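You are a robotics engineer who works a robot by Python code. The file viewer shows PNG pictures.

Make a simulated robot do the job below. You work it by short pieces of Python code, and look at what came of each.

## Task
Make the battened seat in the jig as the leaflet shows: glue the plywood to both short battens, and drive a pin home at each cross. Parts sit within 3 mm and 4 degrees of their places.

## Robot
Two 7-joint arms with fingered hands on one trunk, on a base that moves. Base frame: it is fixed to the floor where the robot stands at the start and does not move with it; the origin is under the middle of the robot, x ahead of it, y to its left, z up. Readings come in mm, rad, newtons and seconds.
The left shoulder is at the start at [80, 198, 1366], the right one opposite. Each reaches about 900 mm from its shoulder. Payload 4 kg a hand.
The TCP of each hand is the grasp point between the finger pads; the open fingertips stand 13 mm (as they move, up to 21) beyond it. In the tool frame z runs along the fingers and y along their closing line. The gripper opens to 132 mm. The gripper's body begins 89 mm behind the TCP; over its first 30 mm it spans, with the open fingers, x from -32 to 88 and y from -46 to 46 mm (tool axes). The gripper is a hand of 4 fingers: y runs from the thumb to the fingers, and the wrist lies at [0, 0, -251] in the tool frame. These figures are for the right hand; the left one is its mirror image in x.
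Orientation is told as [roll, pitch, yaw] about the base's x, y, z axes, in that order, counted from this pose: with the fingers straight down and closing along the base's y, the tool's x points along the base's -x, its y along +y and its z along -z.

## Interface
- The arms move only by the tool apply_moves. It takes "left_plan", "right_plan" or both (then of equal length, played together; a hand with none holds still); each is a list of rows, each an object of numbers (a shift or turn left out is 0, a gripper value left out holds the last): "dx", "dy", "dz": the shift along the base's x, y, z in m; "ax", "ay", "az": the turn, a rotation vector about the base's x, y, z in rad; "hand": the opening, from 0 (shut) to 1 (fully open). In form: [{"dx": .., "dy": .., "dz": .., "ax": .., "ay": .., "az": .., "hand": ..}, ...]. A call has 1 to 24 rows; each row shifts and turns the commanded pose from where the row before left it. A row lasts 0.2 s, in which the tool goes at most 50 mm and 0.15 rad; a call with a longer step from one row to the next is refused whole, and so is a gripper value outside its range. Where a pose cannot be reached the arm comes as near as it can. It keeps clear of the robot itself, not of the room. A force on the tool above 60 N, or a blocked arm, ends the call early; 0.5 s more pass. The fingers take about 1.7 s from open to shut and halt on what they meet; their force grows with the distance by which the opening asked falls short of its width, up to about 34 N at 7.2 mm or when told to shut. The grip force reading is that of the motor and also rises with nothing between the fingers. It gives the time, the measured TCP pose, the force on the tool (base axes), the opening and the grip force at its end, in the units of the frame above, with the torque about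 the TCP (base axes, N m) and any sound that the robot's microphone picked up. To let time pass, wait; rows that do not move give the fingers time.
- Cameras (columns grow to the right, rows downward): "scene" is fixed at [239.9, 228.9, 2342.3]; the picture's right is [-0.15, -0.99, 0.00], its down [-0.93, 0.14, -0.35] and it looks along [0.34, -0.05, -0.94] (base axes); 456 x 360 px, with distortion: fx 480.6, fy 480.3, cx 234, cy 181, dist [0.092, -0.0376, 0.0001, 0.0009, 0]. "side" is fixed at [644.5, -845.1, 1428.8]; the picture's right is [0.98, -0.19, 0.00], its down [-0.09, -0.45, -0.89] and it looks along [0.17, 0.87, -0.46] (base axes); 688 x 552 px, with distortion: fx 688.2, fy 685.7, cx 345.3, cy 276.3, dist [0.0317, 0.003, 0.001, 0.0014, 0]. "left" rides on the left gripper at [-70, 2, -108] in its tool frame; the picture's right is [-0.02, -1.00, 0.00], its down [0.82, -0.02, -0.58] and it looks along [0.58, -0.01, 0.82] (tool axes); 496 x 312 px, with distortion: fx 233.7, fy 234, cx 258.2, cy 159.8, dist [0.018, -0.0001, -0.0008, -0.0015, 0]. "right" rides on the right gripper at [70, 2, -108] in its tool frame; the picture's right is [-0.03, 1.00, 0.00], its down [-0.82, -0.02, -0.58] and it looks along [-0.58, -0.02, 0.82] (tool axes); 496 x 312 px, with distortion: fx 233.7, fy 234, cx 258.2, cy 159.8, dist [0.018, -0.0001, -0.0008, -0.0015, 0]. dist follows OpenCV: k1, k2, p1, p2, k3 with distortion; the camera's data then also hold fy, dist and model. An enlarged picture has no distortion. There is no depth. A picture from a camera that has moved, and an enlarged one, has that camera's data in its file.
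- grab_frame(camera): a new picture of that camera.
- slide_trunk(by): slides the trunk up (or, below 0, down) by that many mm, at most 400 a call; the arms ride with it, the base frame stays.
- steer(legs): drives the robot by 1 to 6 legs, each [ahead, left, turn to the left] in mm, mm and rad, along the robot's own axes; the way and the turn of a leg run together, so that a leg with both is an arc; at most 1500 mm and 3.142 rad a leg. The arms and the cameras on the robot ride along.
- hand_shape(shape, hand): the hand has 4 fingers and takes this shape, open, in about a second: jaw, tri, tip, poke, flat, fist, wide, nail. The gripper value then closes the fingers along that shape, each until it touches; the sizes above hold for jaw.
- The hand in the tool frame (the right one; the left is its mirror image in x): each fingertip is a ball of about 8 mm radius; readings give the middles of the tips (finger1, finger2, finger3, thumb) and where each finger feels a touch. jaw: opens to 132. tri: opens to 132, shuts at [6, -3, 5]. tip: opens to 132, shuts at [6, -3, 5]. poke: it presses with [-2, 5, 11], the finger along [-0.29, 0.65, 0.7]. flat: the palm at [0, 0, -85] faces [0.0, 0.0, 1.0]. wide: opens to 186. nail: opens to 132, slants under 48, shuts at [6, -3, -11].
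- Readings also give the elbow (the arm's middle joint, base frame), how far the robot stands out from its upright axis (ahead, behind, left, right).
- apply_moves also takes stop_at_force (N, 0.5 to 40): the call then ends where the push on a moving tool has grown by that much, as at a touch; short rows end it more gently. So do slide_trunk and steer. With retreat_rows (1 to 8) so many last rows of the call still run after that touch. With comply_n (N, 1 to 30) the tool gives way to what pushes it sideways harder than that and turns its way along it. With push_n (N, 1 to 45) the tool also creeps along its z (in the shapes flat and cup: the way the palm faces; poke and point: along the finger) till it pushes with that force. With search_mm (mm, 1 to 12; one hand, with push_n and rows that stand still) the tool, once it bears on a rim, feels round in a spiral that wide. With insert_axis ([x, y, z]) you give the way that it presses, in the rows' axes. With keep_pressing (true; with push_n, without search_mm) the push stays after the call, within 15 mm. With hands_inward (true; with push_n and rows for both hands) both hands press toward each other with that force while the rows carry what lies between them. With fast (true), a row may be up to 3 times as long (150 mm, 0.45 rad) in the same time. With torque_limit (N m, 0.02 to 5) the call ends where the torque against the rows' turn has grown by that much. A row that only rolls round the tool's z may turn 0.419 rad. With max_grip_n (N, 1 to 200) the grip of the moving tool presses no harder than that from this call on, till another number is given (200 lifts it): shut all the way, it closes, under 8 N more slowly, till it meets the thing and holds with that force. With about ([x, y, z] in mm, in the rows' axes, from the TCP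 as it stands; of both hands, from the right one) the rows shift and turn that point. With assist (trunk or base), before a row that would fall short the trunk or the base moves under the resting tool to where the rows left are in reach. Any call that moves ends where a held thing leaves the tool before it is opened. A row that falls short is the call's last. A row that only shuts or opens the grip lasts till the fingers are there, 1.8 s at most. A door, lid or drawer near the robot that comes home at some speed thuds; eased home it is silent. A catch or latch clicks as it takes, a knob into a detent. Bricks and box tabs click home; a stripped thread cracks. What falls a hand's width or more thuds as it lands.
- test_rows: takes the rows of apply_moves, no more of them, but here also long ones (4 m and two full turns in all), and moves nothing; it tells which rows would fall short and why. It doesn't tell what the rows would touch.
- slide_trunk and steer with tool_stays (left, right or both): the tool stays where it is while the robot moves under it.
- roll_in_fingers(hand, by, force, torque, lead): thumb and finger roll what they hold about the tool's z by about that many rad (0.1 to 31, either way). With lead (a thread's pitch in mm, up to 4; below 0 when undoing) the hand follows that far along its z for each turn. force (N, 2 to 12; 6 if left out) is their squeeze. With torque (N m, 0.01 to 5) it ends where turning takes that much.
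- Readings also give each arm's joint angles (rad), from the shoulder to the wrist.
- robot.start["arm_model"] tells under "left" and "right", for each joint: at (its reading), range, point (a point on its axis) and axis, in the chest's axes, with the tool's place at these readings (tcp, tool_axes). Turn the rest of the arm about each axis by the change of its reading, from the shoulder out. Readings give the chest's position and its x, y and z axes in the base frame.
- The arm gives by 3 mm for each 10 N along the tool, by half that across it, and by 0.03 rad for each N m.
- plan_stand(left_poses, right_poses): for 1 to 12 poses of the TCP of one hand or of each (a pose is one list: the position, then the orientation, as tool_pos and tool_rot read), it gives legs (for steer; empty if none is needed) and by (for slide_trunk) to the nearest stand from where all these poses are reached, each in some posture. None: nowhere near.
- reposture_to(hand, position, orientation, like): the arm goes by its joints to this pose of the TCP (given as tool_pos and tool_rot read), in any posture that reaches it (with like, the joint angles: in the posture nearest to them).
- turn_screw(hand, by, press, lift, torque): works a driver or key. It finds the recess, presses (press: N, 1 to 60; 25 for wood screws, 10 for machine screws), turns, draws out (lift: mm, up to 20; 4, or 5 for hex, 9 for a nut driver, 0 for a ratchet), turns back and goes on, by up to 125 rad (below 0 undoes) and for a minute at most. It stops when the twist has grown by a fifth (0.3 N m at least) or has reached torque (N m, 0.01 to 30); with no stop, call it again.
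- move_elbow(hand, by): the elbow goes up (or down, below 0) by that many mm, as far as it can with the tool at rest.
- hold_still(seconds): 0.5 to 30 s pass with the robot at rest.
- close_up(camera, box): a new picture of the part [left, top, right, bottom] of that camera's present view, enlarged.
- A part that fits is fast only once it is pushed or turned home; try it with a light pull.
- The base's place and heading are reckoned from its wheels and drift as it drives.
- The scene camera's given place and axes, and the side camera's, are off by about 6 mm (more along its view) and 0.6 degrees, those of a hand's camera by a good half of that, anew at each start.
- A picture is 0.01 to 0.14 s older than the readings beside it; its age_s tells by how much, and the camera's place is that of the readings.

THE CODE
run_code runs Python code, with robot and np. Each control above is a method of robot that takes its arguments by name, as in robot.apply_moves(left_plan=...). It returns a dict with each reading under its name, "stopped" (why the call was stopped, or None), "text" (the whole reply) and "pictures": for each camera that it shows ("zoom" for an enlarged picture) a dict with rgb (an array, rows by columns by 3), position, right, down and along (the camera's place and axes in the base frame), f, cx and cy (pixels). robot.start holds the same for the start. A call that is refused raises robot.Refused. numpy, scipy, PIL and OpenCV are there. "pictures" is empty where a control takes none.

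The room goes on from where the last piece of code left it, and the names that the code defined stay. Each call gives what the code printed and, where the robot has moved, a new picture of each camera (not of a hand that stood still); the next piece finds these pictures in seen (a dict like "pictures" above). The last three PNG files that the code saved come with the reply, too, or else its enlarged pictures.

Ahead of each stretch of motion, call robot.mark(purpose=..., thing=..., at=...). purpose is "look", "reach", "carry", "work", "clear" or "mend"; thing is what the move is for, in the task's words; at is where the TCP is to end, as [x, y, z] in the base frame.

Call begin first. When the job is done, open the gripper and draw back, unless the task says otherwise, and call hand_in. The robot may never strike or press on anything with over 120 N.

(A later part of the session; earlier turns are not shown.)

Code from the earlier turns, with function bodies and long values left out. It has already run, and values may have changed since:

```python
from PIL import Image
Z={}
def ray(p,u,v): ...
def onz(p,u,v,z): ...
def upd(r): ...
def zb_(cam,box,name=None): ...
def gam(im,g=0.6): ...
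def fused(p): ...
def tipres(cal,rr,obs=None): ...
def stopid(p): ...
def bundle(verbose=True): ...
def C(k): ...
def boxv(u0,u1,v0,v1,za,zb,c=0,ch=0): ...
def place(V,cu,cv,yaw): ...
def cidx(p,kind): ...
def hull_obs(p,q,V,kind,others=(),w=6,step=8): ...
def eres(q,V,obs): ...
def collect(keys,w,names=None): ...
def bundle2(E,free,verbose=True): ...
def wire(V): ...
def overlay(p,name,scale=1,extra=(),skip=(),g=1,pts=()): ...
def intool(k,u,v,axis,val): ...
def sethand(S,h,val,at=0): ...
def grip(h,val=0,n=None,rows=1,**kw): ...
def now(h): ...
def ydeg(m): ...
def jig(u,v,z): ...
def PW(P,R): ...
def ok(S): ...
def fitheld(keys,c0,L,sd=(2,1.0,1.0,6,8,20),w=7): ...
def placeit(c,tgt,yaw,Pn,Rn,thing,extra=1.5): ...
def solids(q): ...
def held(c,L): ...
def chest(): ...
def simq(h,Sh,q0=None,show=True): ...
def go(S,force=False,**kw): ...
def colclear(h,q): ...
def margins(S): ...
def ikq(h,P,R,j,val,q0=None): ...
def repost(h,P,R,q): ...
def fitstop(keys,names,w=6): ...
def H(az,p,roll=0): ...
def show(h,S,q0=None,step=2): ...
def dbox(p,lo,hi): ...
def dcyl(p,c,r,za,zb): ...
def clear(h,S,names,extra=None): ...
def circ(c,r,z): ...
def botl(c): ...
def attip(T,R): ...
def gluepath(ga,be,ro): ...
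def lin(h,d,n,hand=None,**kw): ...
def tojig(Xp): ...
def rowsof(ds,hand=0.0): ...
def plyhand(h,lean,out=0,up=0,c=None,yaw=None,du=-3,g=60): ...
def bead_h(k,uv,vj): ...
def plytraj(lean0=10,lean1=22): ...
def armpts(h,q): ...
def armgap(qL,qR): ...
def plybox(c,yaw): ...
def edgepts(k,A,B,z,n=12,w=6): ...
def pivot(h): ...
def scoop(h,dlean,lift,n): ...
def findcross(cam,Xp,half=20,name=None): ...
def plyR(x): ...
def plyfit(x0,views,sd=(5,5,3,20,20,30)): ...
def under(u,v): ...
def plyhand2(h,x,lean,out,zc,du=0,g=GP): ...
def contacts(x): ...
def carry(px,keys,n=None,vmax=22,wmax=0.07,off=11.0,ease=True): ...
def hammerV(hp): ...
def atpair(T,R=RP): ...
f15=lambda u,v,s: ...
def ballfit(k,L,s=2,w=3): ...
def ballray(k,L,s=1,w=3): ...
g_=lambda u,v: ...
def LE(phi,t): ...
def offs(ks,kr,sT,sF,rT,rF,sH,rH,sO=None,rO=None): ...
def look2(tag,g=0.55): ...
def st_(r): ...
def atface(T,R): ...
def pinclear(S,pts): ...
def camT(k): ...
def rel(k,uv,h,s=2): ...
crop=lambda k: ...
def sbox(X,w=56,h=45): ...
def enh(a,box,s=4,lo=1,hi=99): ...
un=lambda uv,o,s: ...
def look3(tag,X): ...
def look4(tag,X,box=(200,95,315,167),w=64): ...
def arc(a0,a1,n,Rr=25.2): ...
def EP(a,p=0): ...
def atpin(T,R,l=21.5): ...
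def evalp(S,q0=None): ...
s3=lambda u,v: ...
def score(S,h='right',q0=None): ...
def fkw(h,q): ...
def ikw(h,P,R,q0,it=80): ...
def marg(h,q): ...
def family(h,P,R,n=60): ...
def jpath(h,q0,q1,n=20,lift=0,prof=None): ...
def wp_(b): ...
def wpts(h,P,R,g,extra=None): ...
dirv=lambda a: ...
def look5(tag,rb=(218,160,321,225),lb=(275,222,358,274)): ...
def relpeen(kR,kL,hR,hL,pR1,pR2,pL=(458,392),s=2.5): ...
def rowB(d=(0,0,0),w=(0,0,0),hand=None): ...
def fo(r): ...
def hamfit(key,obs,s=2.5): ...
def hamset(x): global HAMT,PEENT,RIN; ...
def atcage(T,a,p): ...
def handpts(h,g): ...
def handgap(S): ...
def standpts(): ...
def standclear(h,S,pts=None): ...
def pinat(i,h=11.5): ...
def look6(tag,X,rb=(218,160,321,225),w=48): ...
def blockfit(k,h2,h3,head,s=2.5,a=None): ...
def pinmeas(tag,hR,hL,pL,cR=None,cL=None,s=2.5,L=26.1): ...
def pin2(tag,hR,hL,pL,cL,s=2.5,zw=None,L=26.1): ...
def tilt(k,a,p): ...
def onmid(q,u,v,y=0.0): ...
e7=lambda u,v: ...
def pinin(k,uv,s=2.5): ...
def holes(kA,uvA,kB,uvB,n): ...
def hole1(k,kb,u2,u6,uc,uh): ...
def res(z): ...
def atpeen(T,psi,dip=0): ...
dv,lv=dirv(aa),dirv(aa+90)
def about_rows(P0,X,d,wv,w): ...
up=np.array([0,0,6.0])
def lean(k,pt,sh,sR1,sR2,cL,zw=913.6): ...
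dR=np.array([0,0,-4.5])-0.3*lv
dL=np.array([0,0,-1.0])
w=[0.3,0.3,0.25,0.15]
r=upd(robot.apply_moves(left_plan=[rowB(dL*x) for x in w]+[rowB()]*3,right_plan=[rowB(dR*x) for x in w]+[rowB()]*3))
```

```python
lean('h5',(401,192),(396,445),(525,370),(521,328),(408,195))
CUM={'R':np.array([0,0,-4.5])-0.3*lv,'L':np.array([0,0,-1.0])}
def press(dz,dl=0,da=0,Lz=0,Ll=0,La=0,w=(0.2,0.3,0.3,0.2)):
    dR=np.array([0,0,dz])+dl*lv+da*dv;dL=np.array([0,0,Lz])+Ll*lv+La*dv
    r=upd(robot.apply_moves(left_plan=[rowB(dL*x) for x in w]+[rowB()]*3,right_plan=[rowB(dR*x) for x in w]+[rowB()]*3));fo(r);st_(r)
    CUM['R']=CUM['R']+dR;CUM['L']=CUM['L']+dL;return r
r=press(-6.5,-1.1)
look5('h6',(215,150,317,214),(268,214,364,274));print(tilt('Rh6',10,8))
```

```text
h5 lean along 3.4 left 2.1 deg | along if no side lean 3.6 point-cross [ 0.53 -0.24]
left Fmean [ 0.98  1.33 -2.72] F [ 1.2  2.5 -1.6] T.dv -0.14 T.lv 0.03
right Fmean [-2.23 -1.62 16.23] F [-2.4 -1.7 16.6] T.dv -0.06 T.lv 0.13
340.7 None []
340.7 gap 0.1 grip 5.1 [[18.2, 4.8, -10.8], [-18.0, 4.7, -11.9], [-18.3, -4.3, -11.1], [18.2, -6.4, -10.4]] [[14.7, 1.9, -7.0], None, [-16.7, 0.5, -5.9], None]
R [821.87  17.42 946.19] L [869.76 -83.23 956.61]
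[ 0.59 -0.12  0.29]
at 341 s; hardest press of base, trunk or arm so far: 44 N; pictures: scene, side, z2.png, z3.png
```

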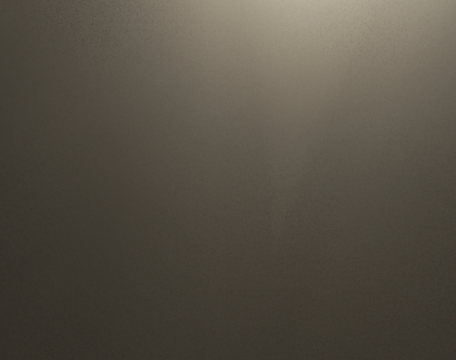

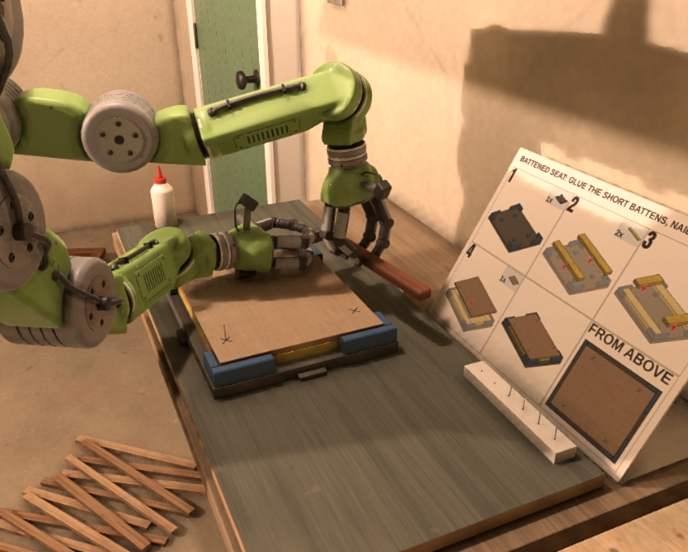

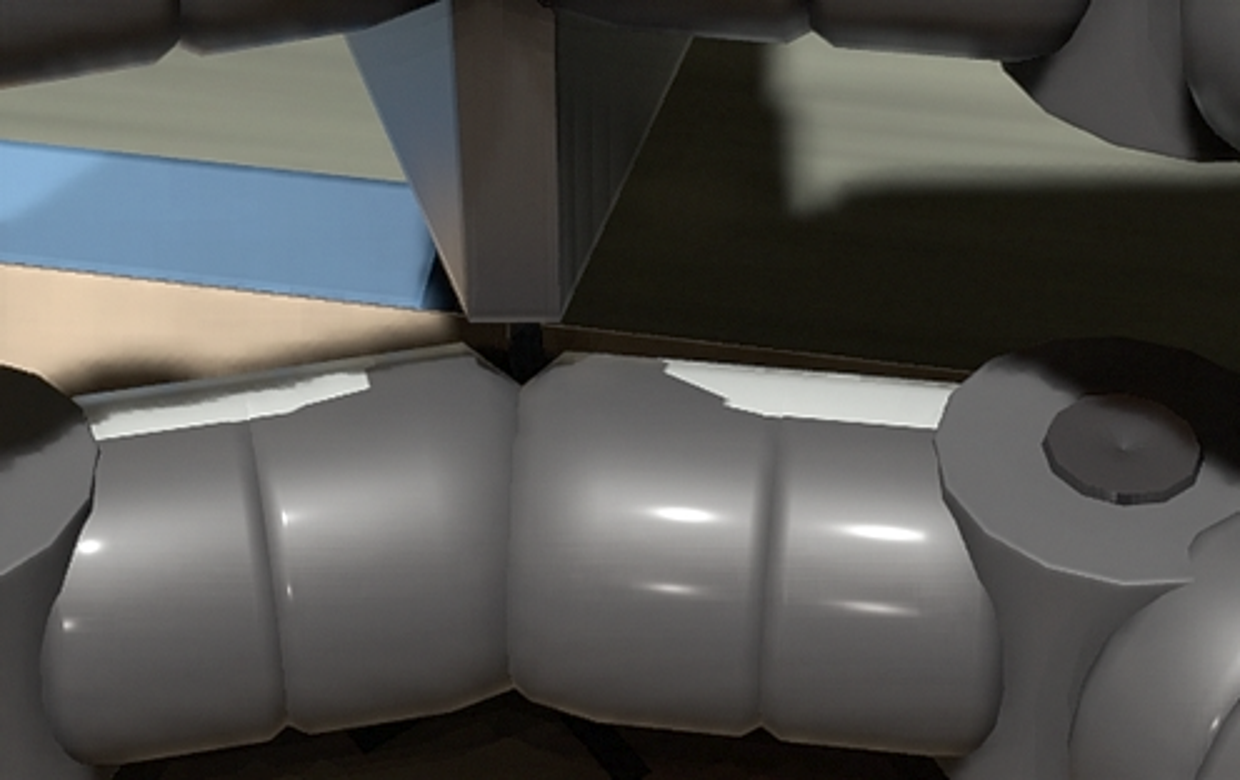

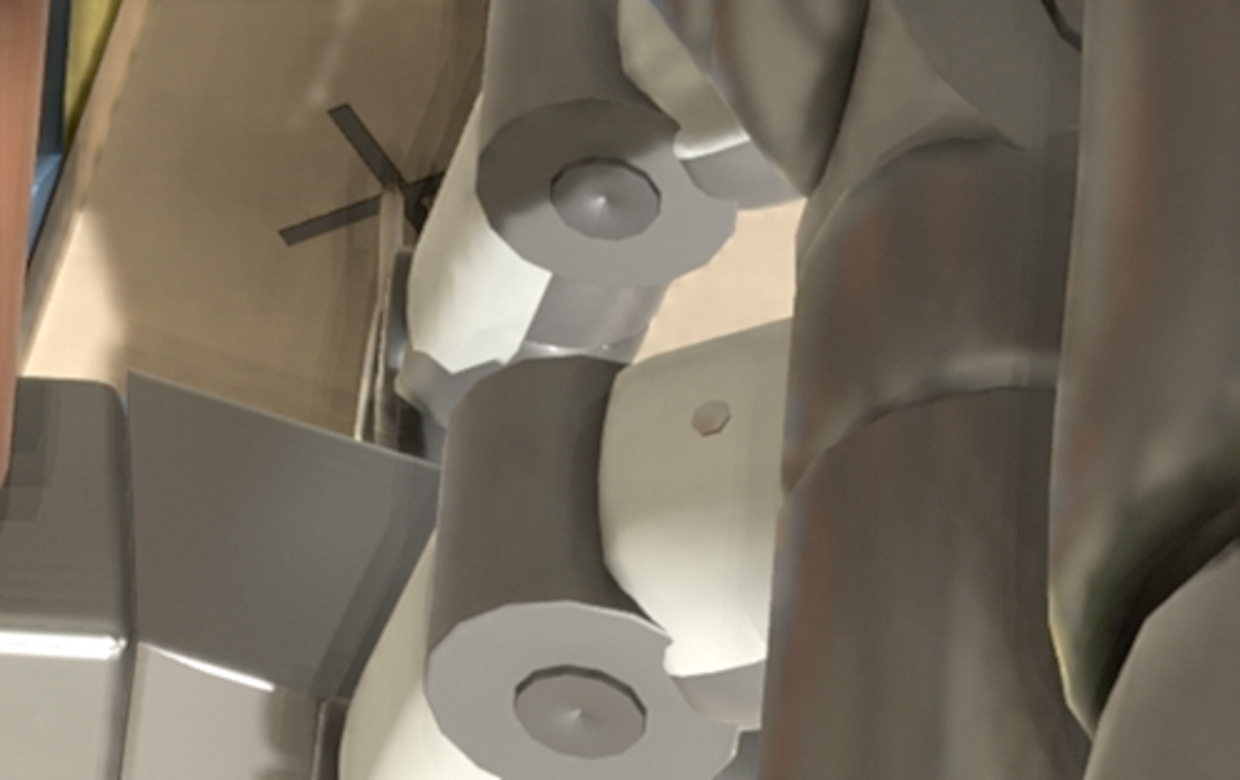

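```python
r=press(-7.5,-1.4,-0.5,Lz=-0.8)
look5('h7',(215,150,317,214),(268,214,364,274));print(tilt('Rh7',10,8))
```

```text
left Fmean [ 1.23  1.92 -2.64] F [ 0.5  2.8 -3. ] T.dv -0.11 T.lv 0.04
right Fmean [-2.33 -1.7  26.77] F [-2.1 -2.2 26.9] T.dv -0.09 T.lv 0.17
342.3 None []
342.3 gap 0.1 grip 6.5 [[18.0, 4.8, -12.0], [-17.8, 4.5, -12.8], [-18.6, -4.1, -11.4], [19.2, -6.5, -12.7]] [[15.3, 3.0, -7.0], None, [-17.7, -0.3, -6.2], None]
R [822.73  19.36 946.5 ] L [867.98 -83.82 955.86]
[ 0.65 -0.6   0.24]
at 342 s; hardest press of base, trunk or arm so far: 44 N; pictures: scene, side, z2.png, z3.png
```

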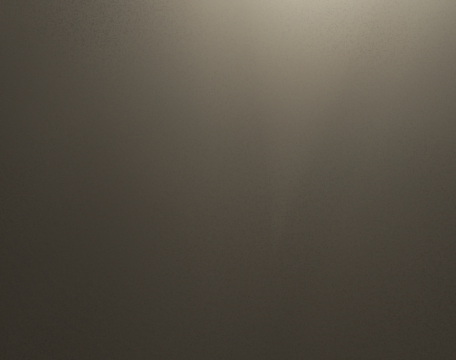

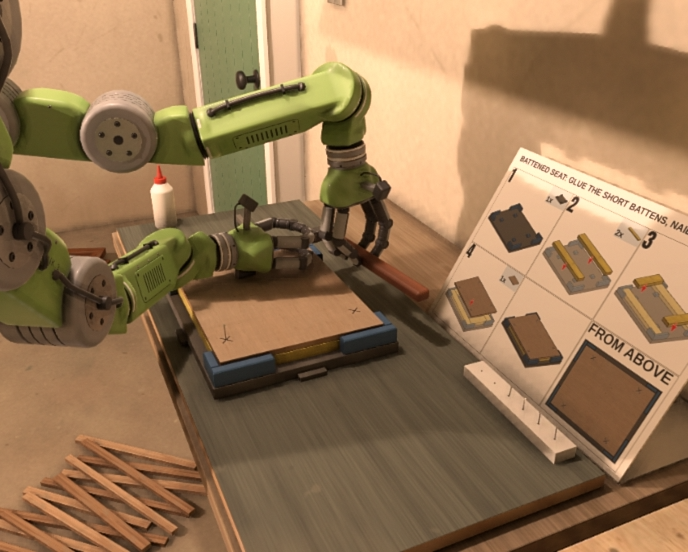

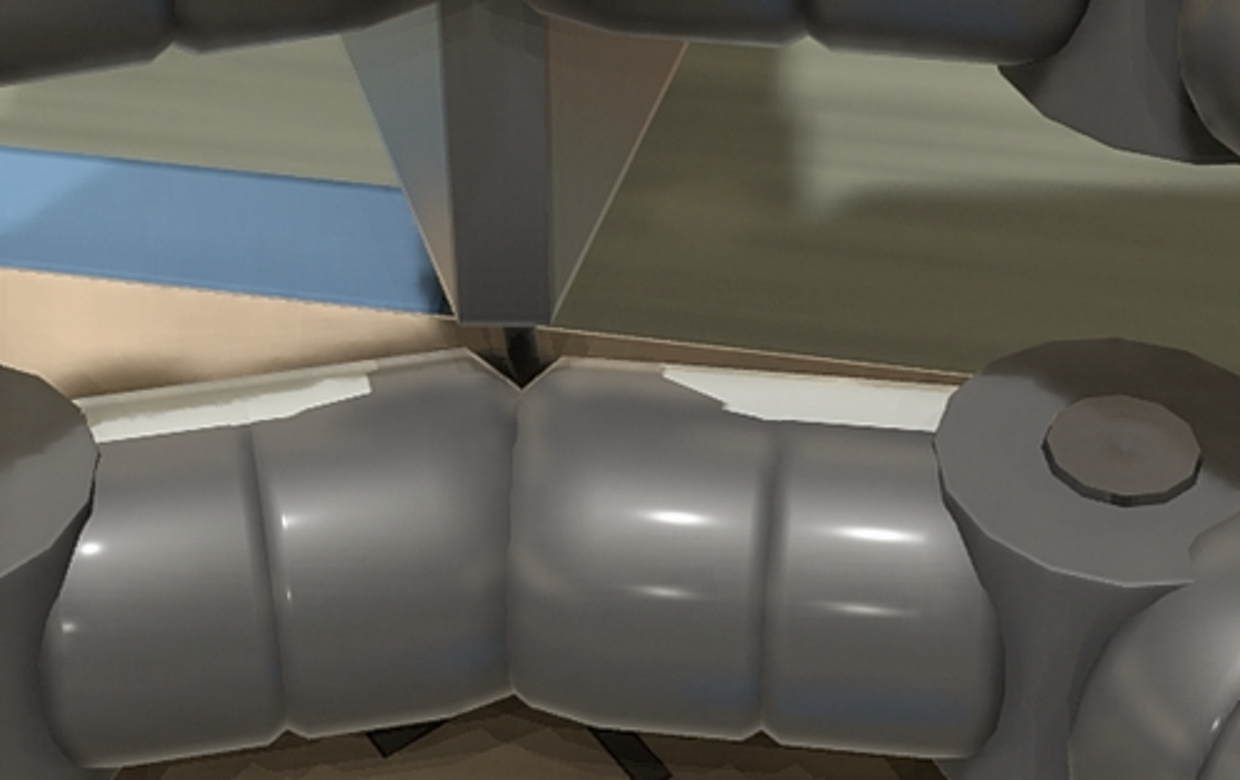

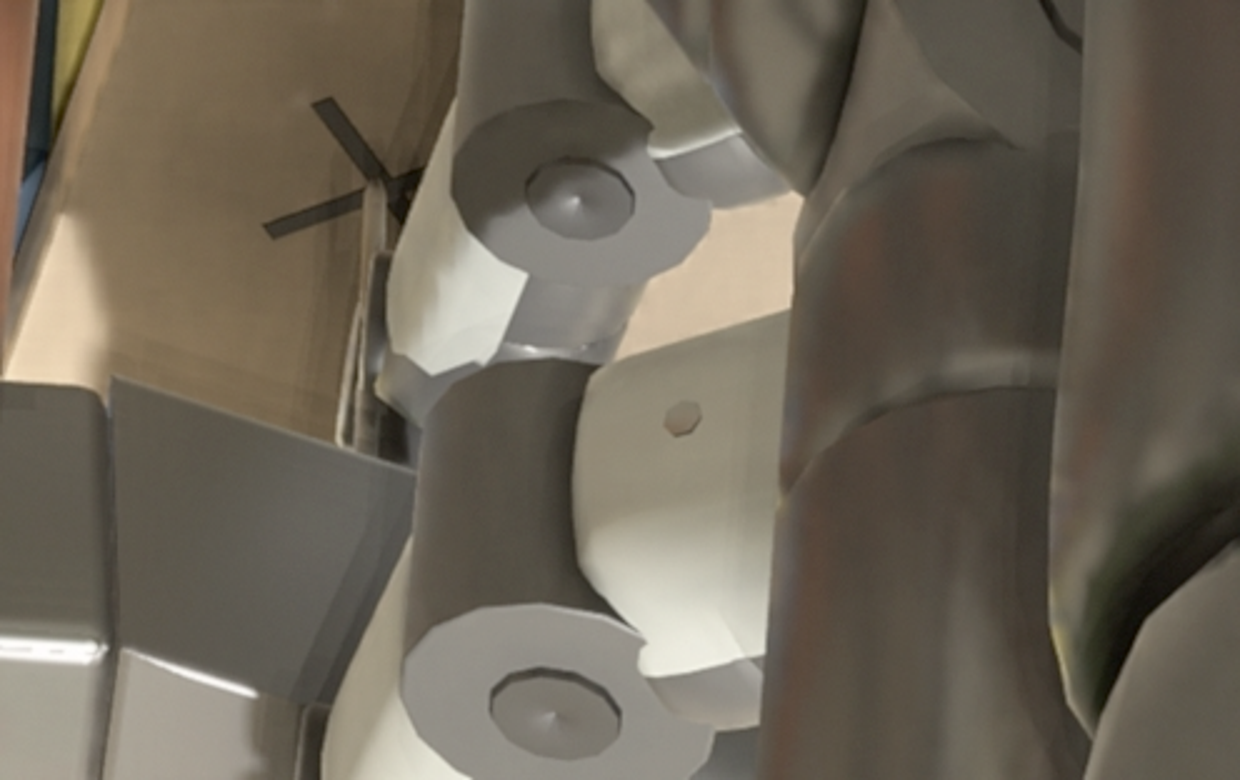

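```python
lean('h7',(375,182),(363,445),(525,370),(518,330),(383,189))
r=press(0.3,-2.0,-0.5,w=(0.4,0.4,0.2))
look5('h8',(215,150,317,214),(268,214,364,274));print(tilt('Rh8',10,8))
```

```text
h7 lean along 3.9 left 5.2 deg | along if no side lean 4.3 point-cross [ 0.64 -0.63]
left Fmean [ 1.22 -0.04 -2.58] F [ 1.5  0.5 -2.4] T.dv -0.14 T.lv 0.03
right Fmean [-2.19  1.12 24.77] F [-2.7  0.3 24.9] T.dv -0.07 T.lv 0.15
344.0 None []
344.0 gap 0.1 grip 5.2 [[18.0, 4.8, -12.0], [-17.7, 3.5, -11.5], [-18.5, -4.7, -11.6], [18.4, -5.8, -11.0]] [[15.2, 2.0, -6.4], None, [-17.8, 0.4, -6.1], None]
R [822.12  17.7  946.09] L [868.02 -83.78 955.36]
[ 0.68 -0.46  0.23]
at 344 s; hardest press of base, trunk or arm so far: 44 N; pictures: scene, side, z2.png, z3.png
```

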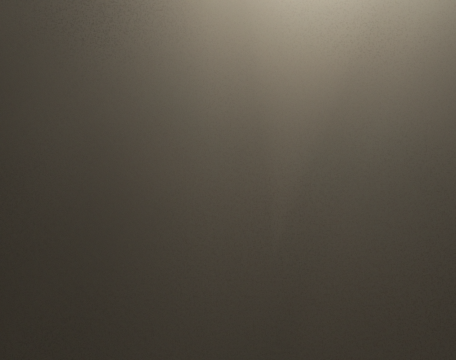

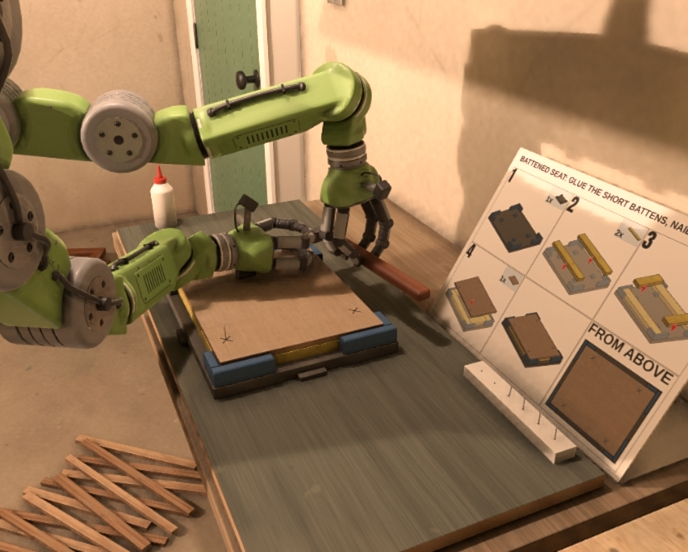

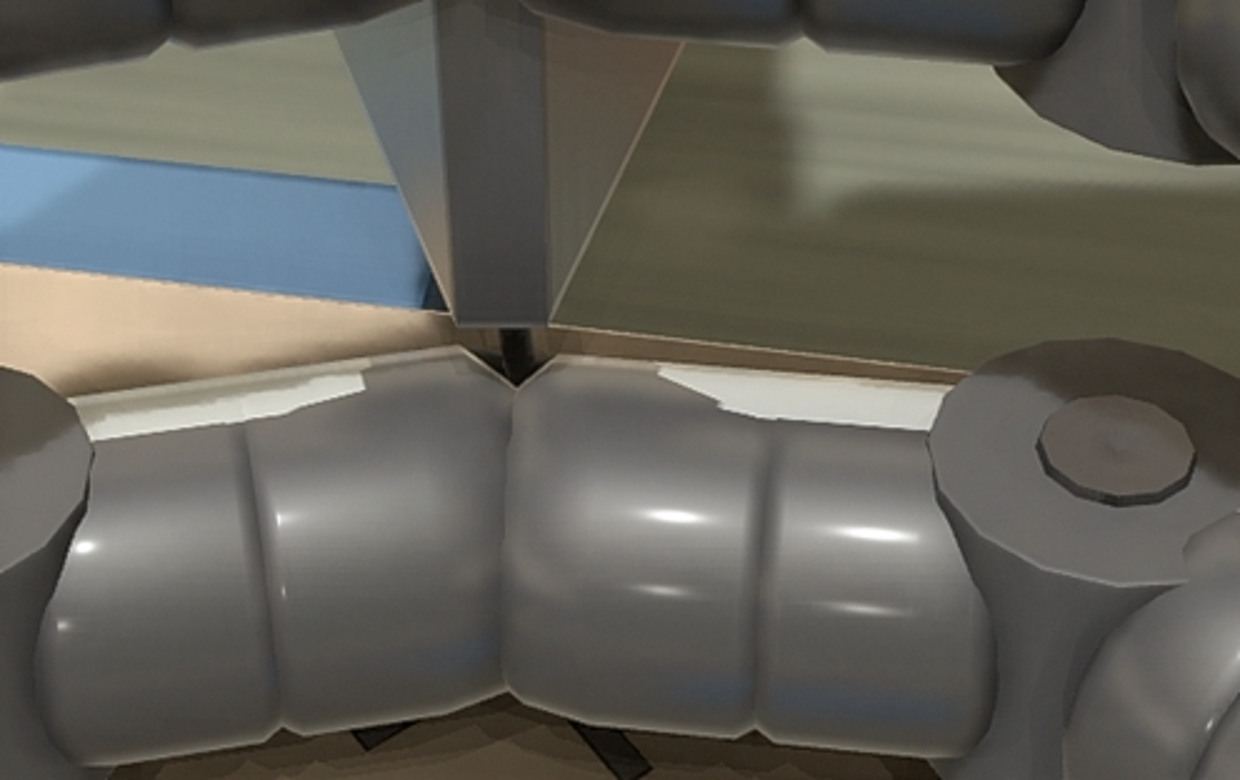

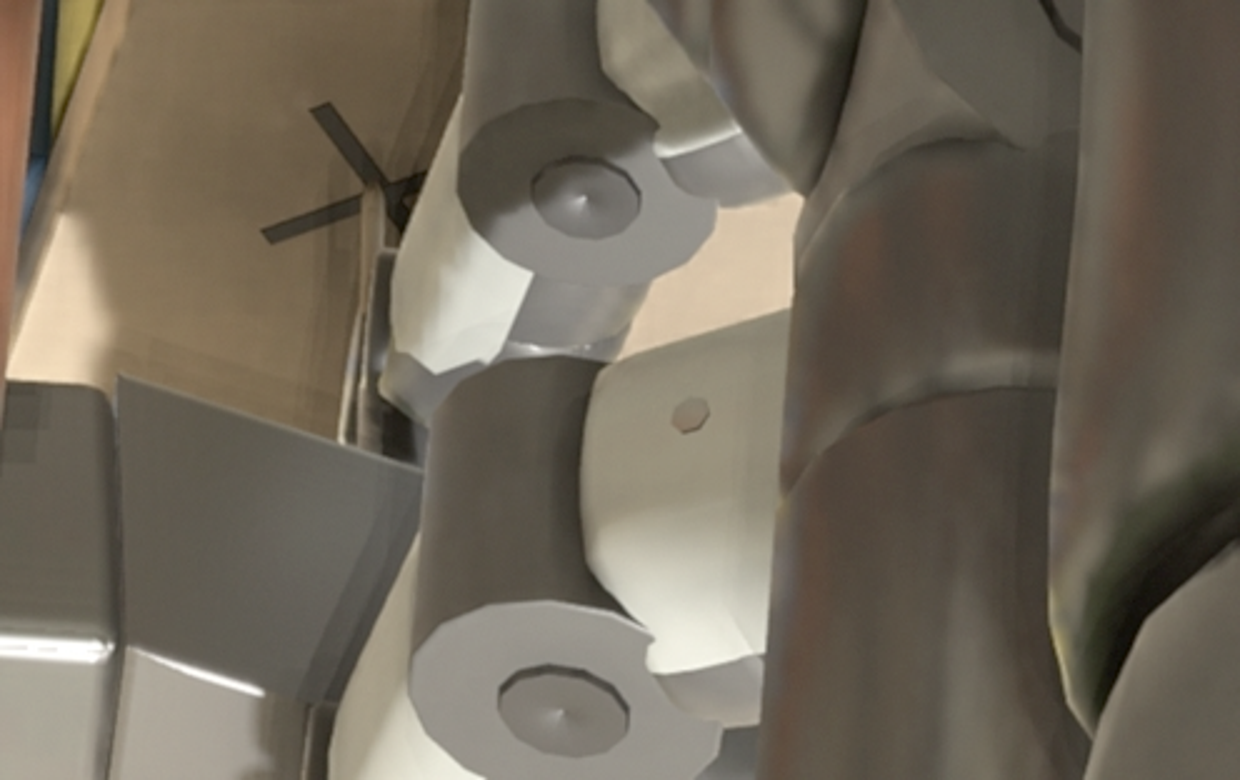

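```python
lean('h8',(372,187),(368,445),(519,370),(514,330),(381,194))
r=press(-8.5,-2.7,-0.4,Lz=-1.8,Ll=-0.5,w=(0.15,0.25,0.25,0.2,0.15))
look5('h9',(215,150,317,214),(268,214,364,274));print(tilt('Rh9',10,8))
```

```text
h8 lean along 2.6 left 2.9 deg | along if no side lean 2.9 point-cross [ 0.71 -0.62]
left Fmean [ 1.09  0.7  -3.7 ] F [ 2.2  1.  -4. ] T.dv -0.22 T.lv 0.13
right Fmean [-5.    1.19 35.81] F [-5.8  1.  36.4] T.dv -0.04 T.lv 0.13
345.7 None []
345.7 gap 0.1 grip 7.3 [[18.0, 4.8, -12.0], [-17.7, 3.5, -11.5], [-18.5, -4.7, -11.6], [19.5, -7.2, -10.5]] [[15.3, 2.4, -7.1], None, None, [14.8, -3.2, -5.9]]
R [821.81  16.48 944.04] L [866.21 -85.47 954.36]
[ 0.92 -0.93  0.37]
at 346 s; hardest press of base, trunk or arm so far: 44 N; pictures: scene, side, z2.png, z3.png
```

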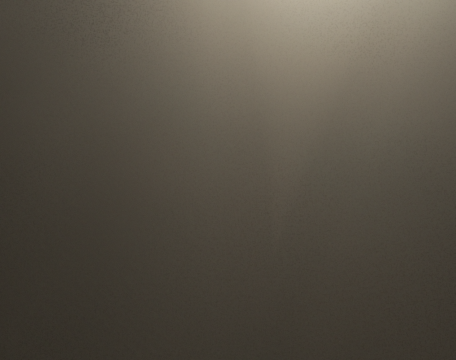

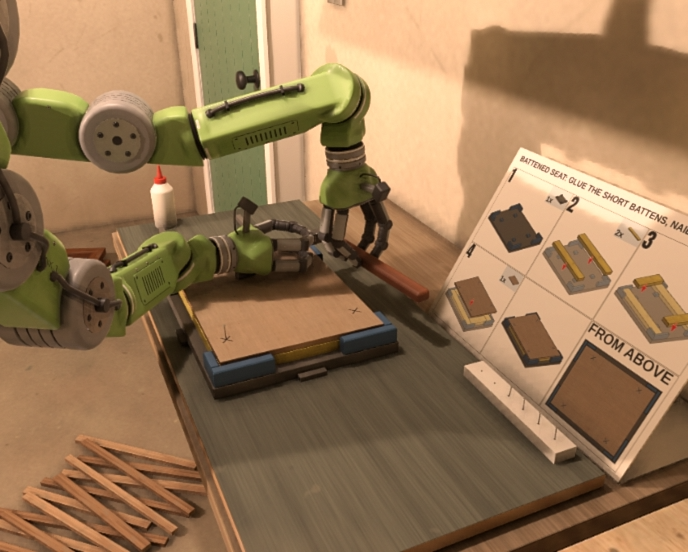

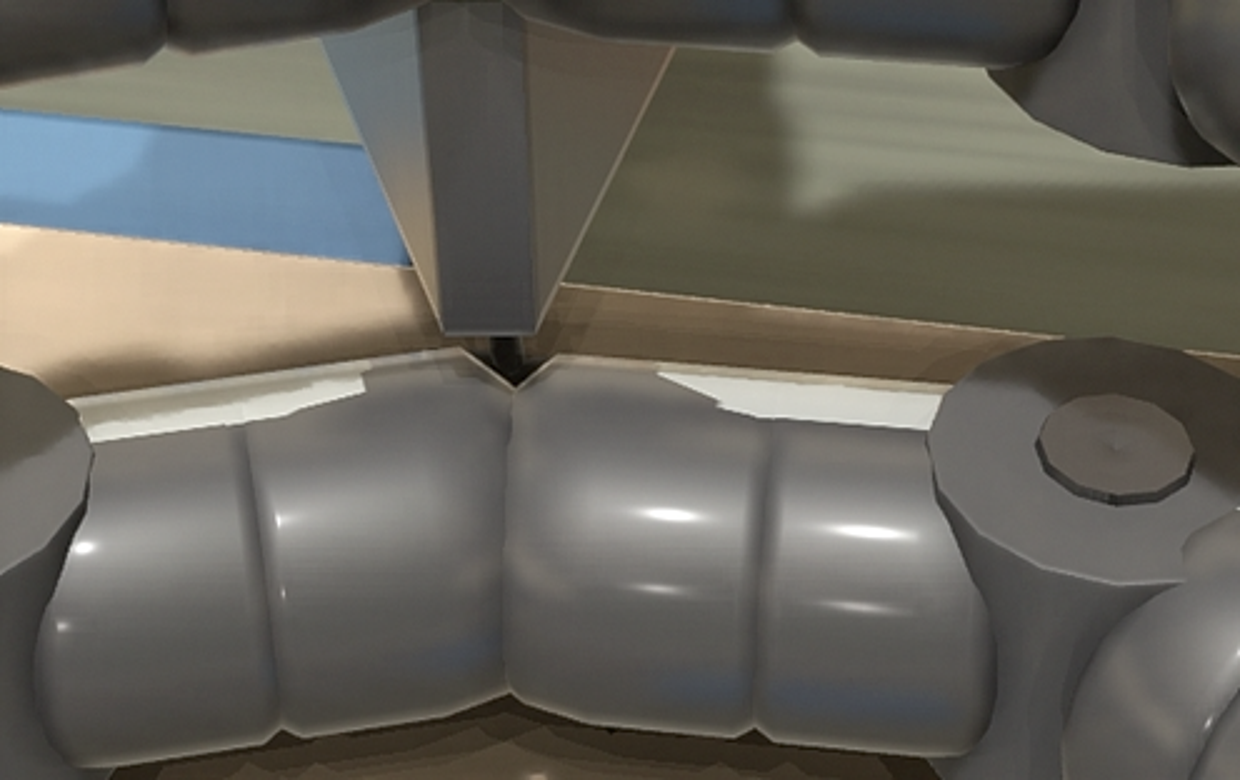

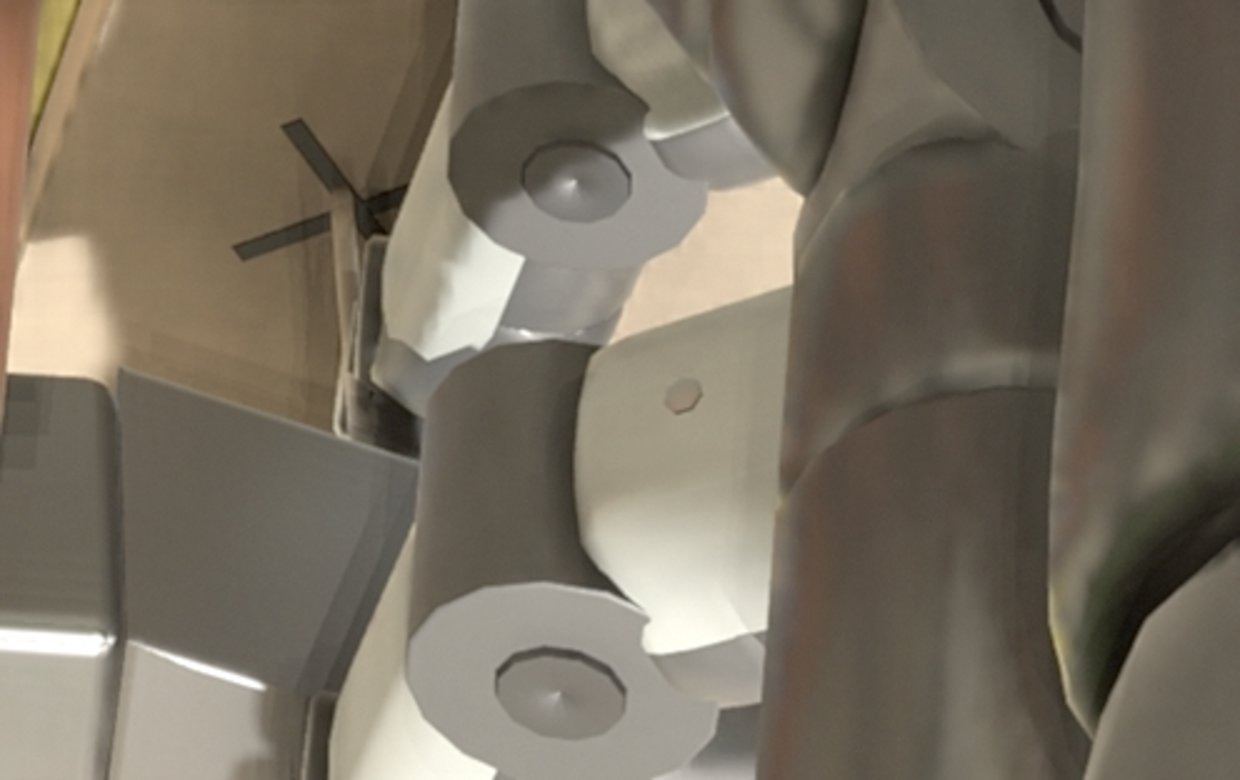

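```python
lean('h9',(342,200),(364,435),(512,370),(505,338),(352,210))
r=press(0,0,1.3,Lz=-0.8,La=2.2,Ll=0.3,w=(0.4,0.4,0.2))
look5('i0',(215,150,317,214),(268,214,364,274));print(tilt('Ri0',10,8))
```

```text
h9 lean along -3.3 left 5.5 deg | along if no side lean -2.4 point-cross [ 0.81 -0.91]
left Fmean [ 0.15  1.58 -2.61] F [ 0.3  1.5 -2.7] T.dv -0.08 T.lv 0.11
right Fmean [-4.97 -0.75 35.71] F [-6.   0.2 36.9] T.dv -0.03 T.lv 0.21
347.2 None []
347.2 gap 0.1 grip 6.9 [[18.0, 4.8, -12.0], [-17.7, 3.5, -11.5], [-18.5, -4.7, -11.6], [19.0, -5.5, -10.4]] [[15.2, 2.1, -7.6], None, [-17.0, -0.4, -7.5], [14.7, -1.3, -5.9]]
R [823.54  16.   943.84] L [869.15 -85.05 954.  ]
[ 0.95 -0.87  0.36]
at 347 s; hardest press of base, trunk or arm so far: 44 N; pictures: scene, side, z2.png, z3.png
```

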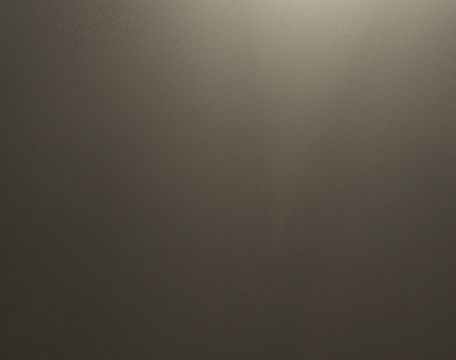

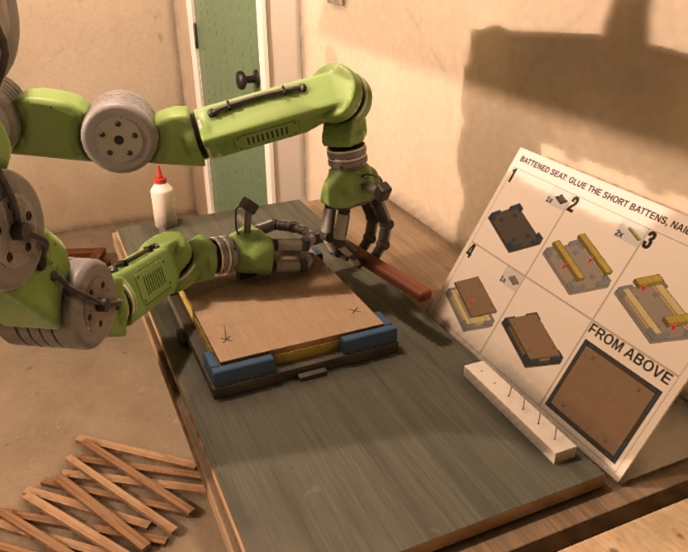

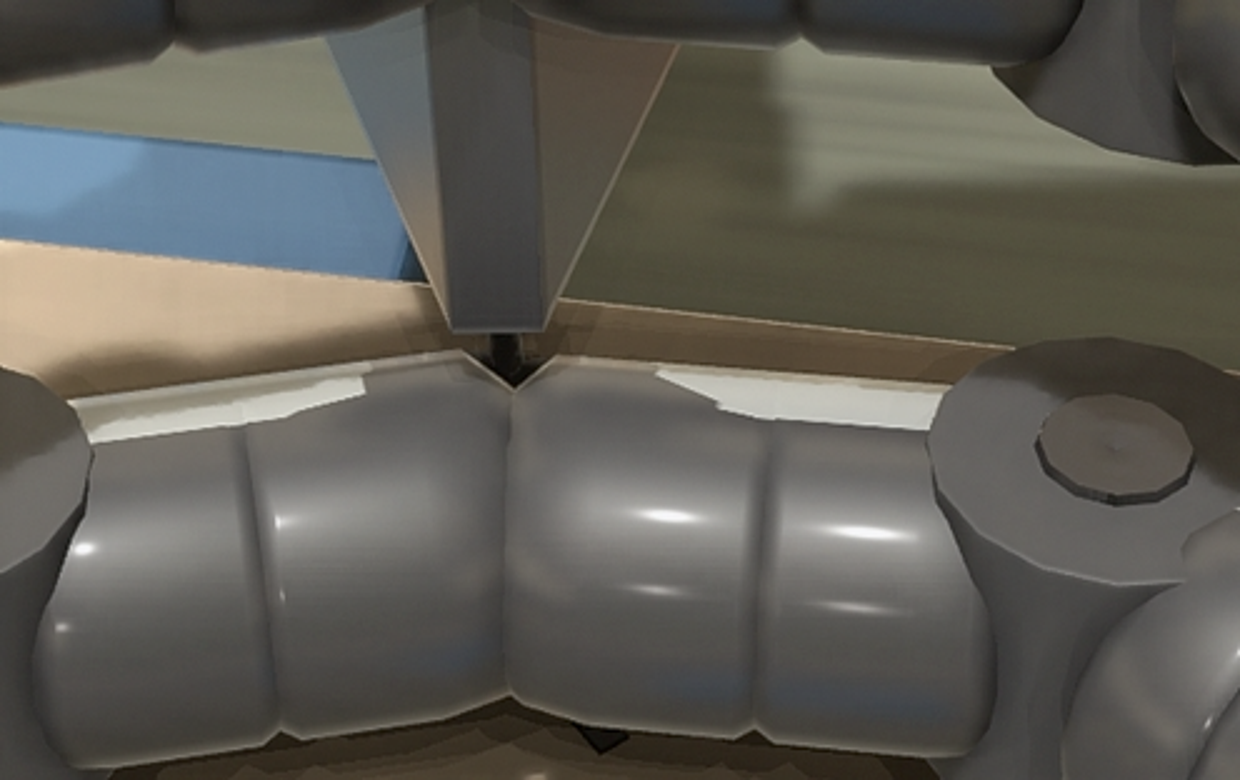

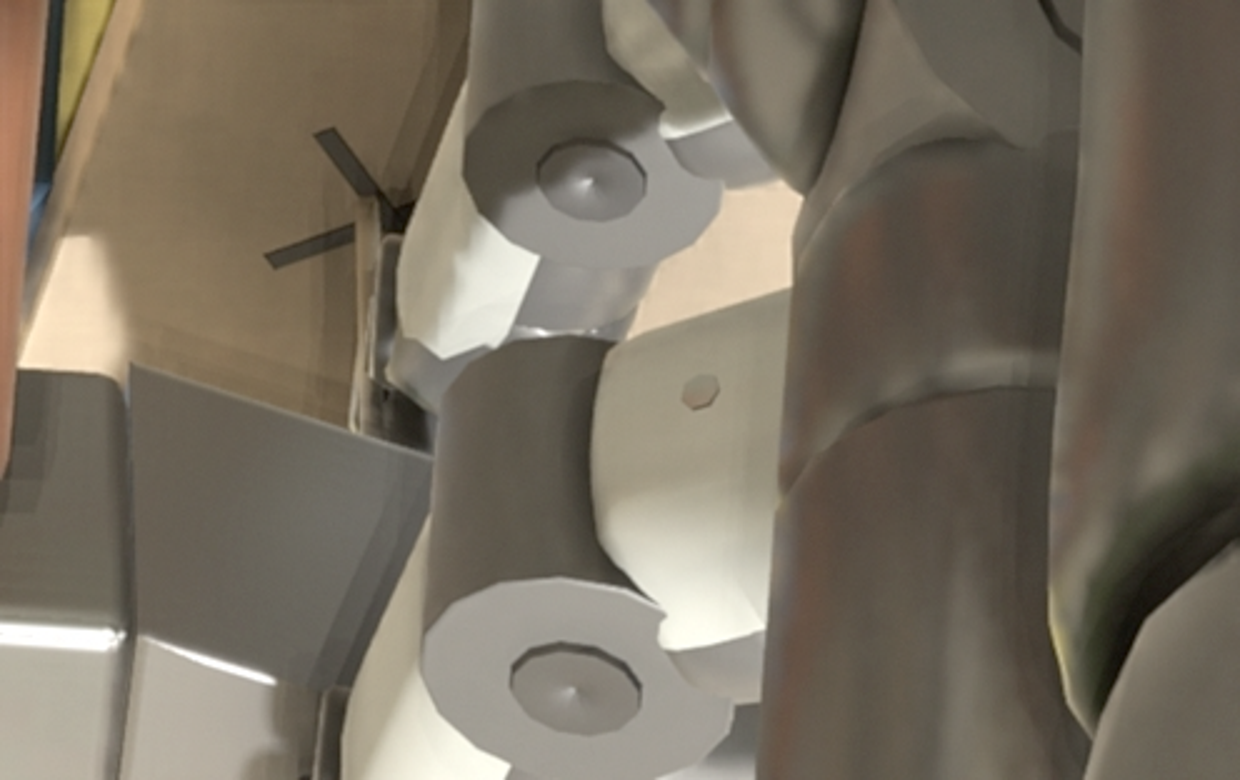

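```python
ims=[]
for k,c in (('Lh5',(408,195)),('Lh8',(381,194)),('Lh9',(352,210)),('Li0',(385,218))):
    a=gam(Z[k]['rgb'],0.7);x,y=c[0]/2.5,c[1]/2.5
    im=Image.fromarray(a).transform((400,800),Image.EXTENT,(x-25,y-20,x+25,y+80),Image.BICUBIC);ims.append(np.array(im))
Image.fromarray(np.hstack(ims)).save('z1.png')
Z['Li0b']=zb_('left',[287,224,311,256]);Image.fromarray(gam(Z['Li0b']['rgb'],0.7)).resize((720,960),Image.BICUBIC).save('z3.png')
print(Z['Li0b']['rgb'].shape)
lean('i0',(367,200),(375,430),(509,370),(505,336),(385,218))
```

```text
(312, 496, 3)
i0 lean along 0.4 left 2.1 deg | along if no side lean 0.7 point-cross [ 1.47 -1.65]
at 347 s; hardest press of base, trunk or arm so far: 44 N; pictures: z1.png, z3.png
```

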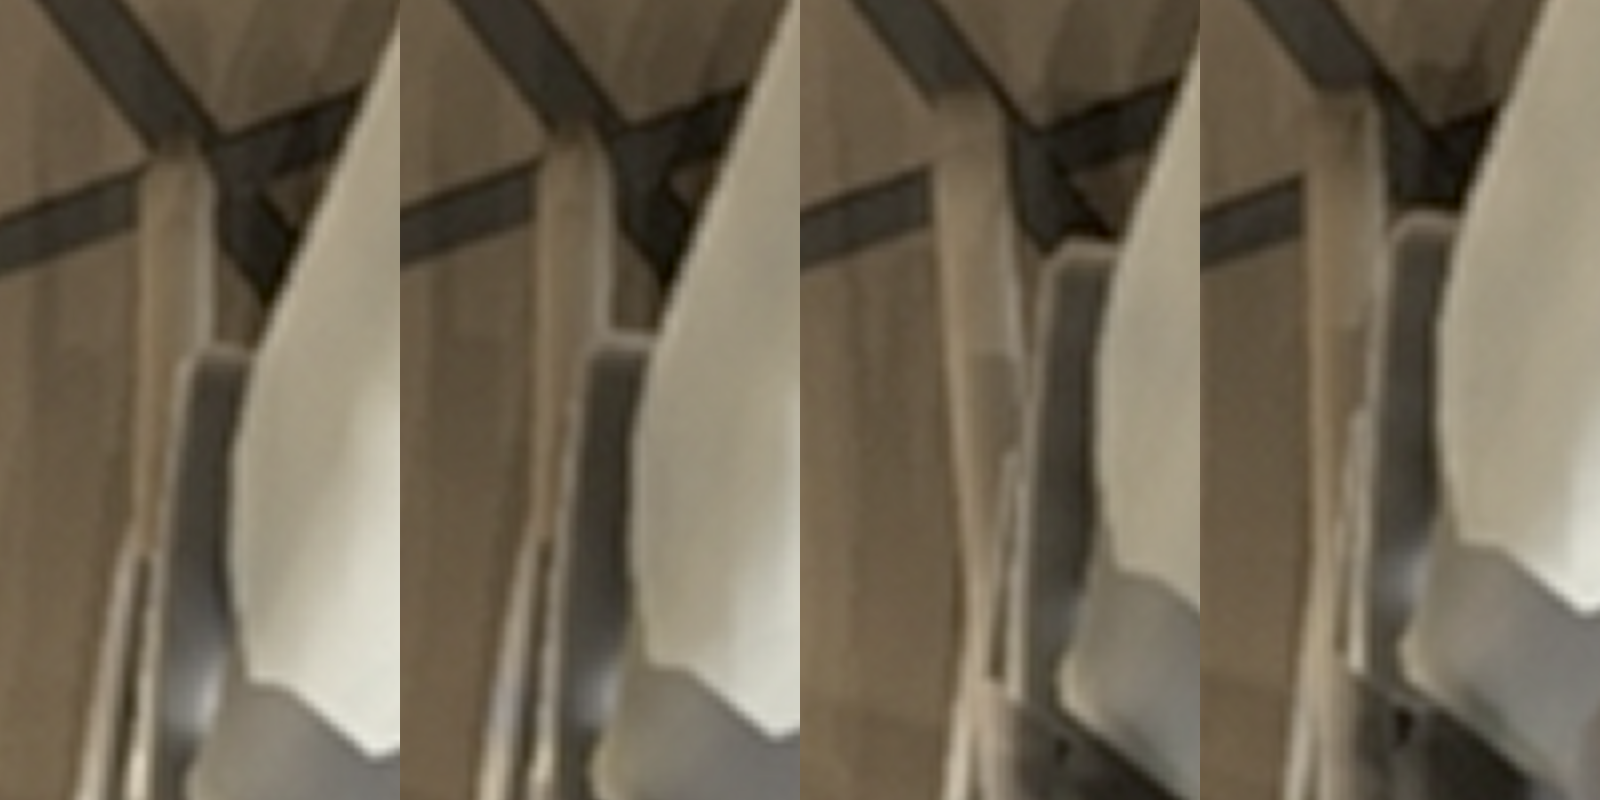

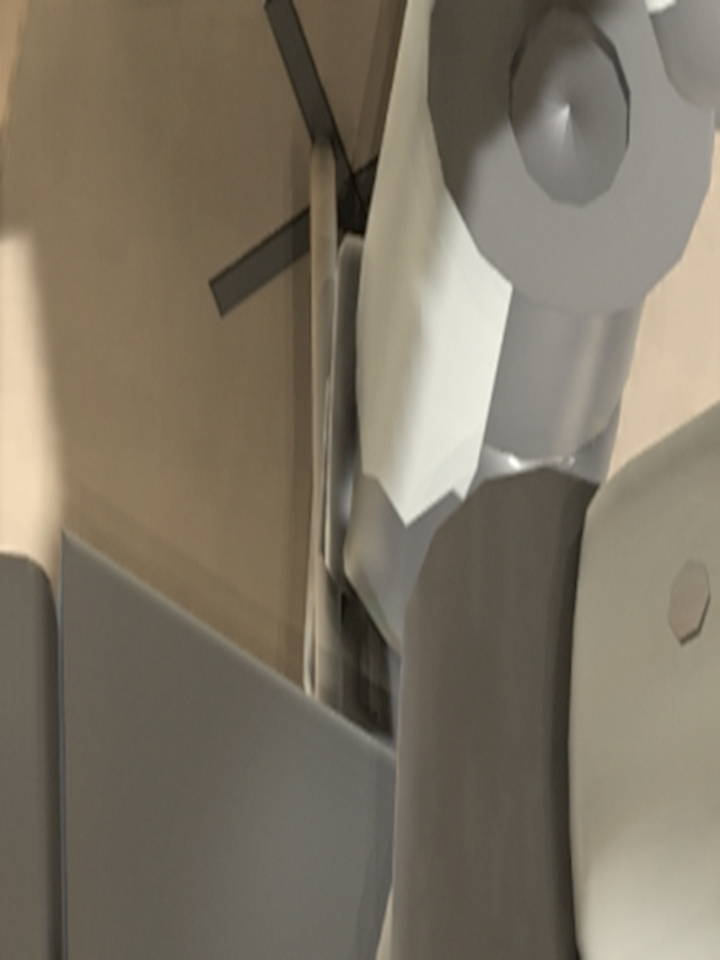

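```python
r=press(-7.5,-1.6,0.6,Lz=-1.8,La=0.3,w=(0.15,0.25,0.25,0.2,0.15))
look5('i1',(215,150,317,214),(268,214,364,274));print(tilt('Ri1',10,8),CUM)
```

```text
left Fmean [ 1.04 -0.03 -4.56] F [ 1.1 -0.7 -4.7] T.dv -0.36 T.lv -0.06
right Fmean [-3.89 -0.77 38.13] F [-3.2 -1.2 38.4] T.dv -0.21 T.lv 0.72
349.1 None []
349.1 gap 0.1 grip 6.9 [[17.9, 4.4, -11.0], [-17.7, 3.5, -11.5], [-18.5, -4.7, -11.6], [17.6, -5.2, -11.4]] [None, [-20.9, 2.0, -10.6], [-20.9, -1.8, -10.0], None]
R [823.52  14.13 935.93] L [870.03 -84.93 951.63]
[ 0.7  -0.22  0.42] {'R': array([  2.07,  -8.87, -34.2 ]), 'L': array([ 2.5 ,  0.24, -6.2 ])}
at 349 s; hardest press of base, trunk or arm so far: 44 N; pictures: scene, right, side, z2.png, z3.png
```

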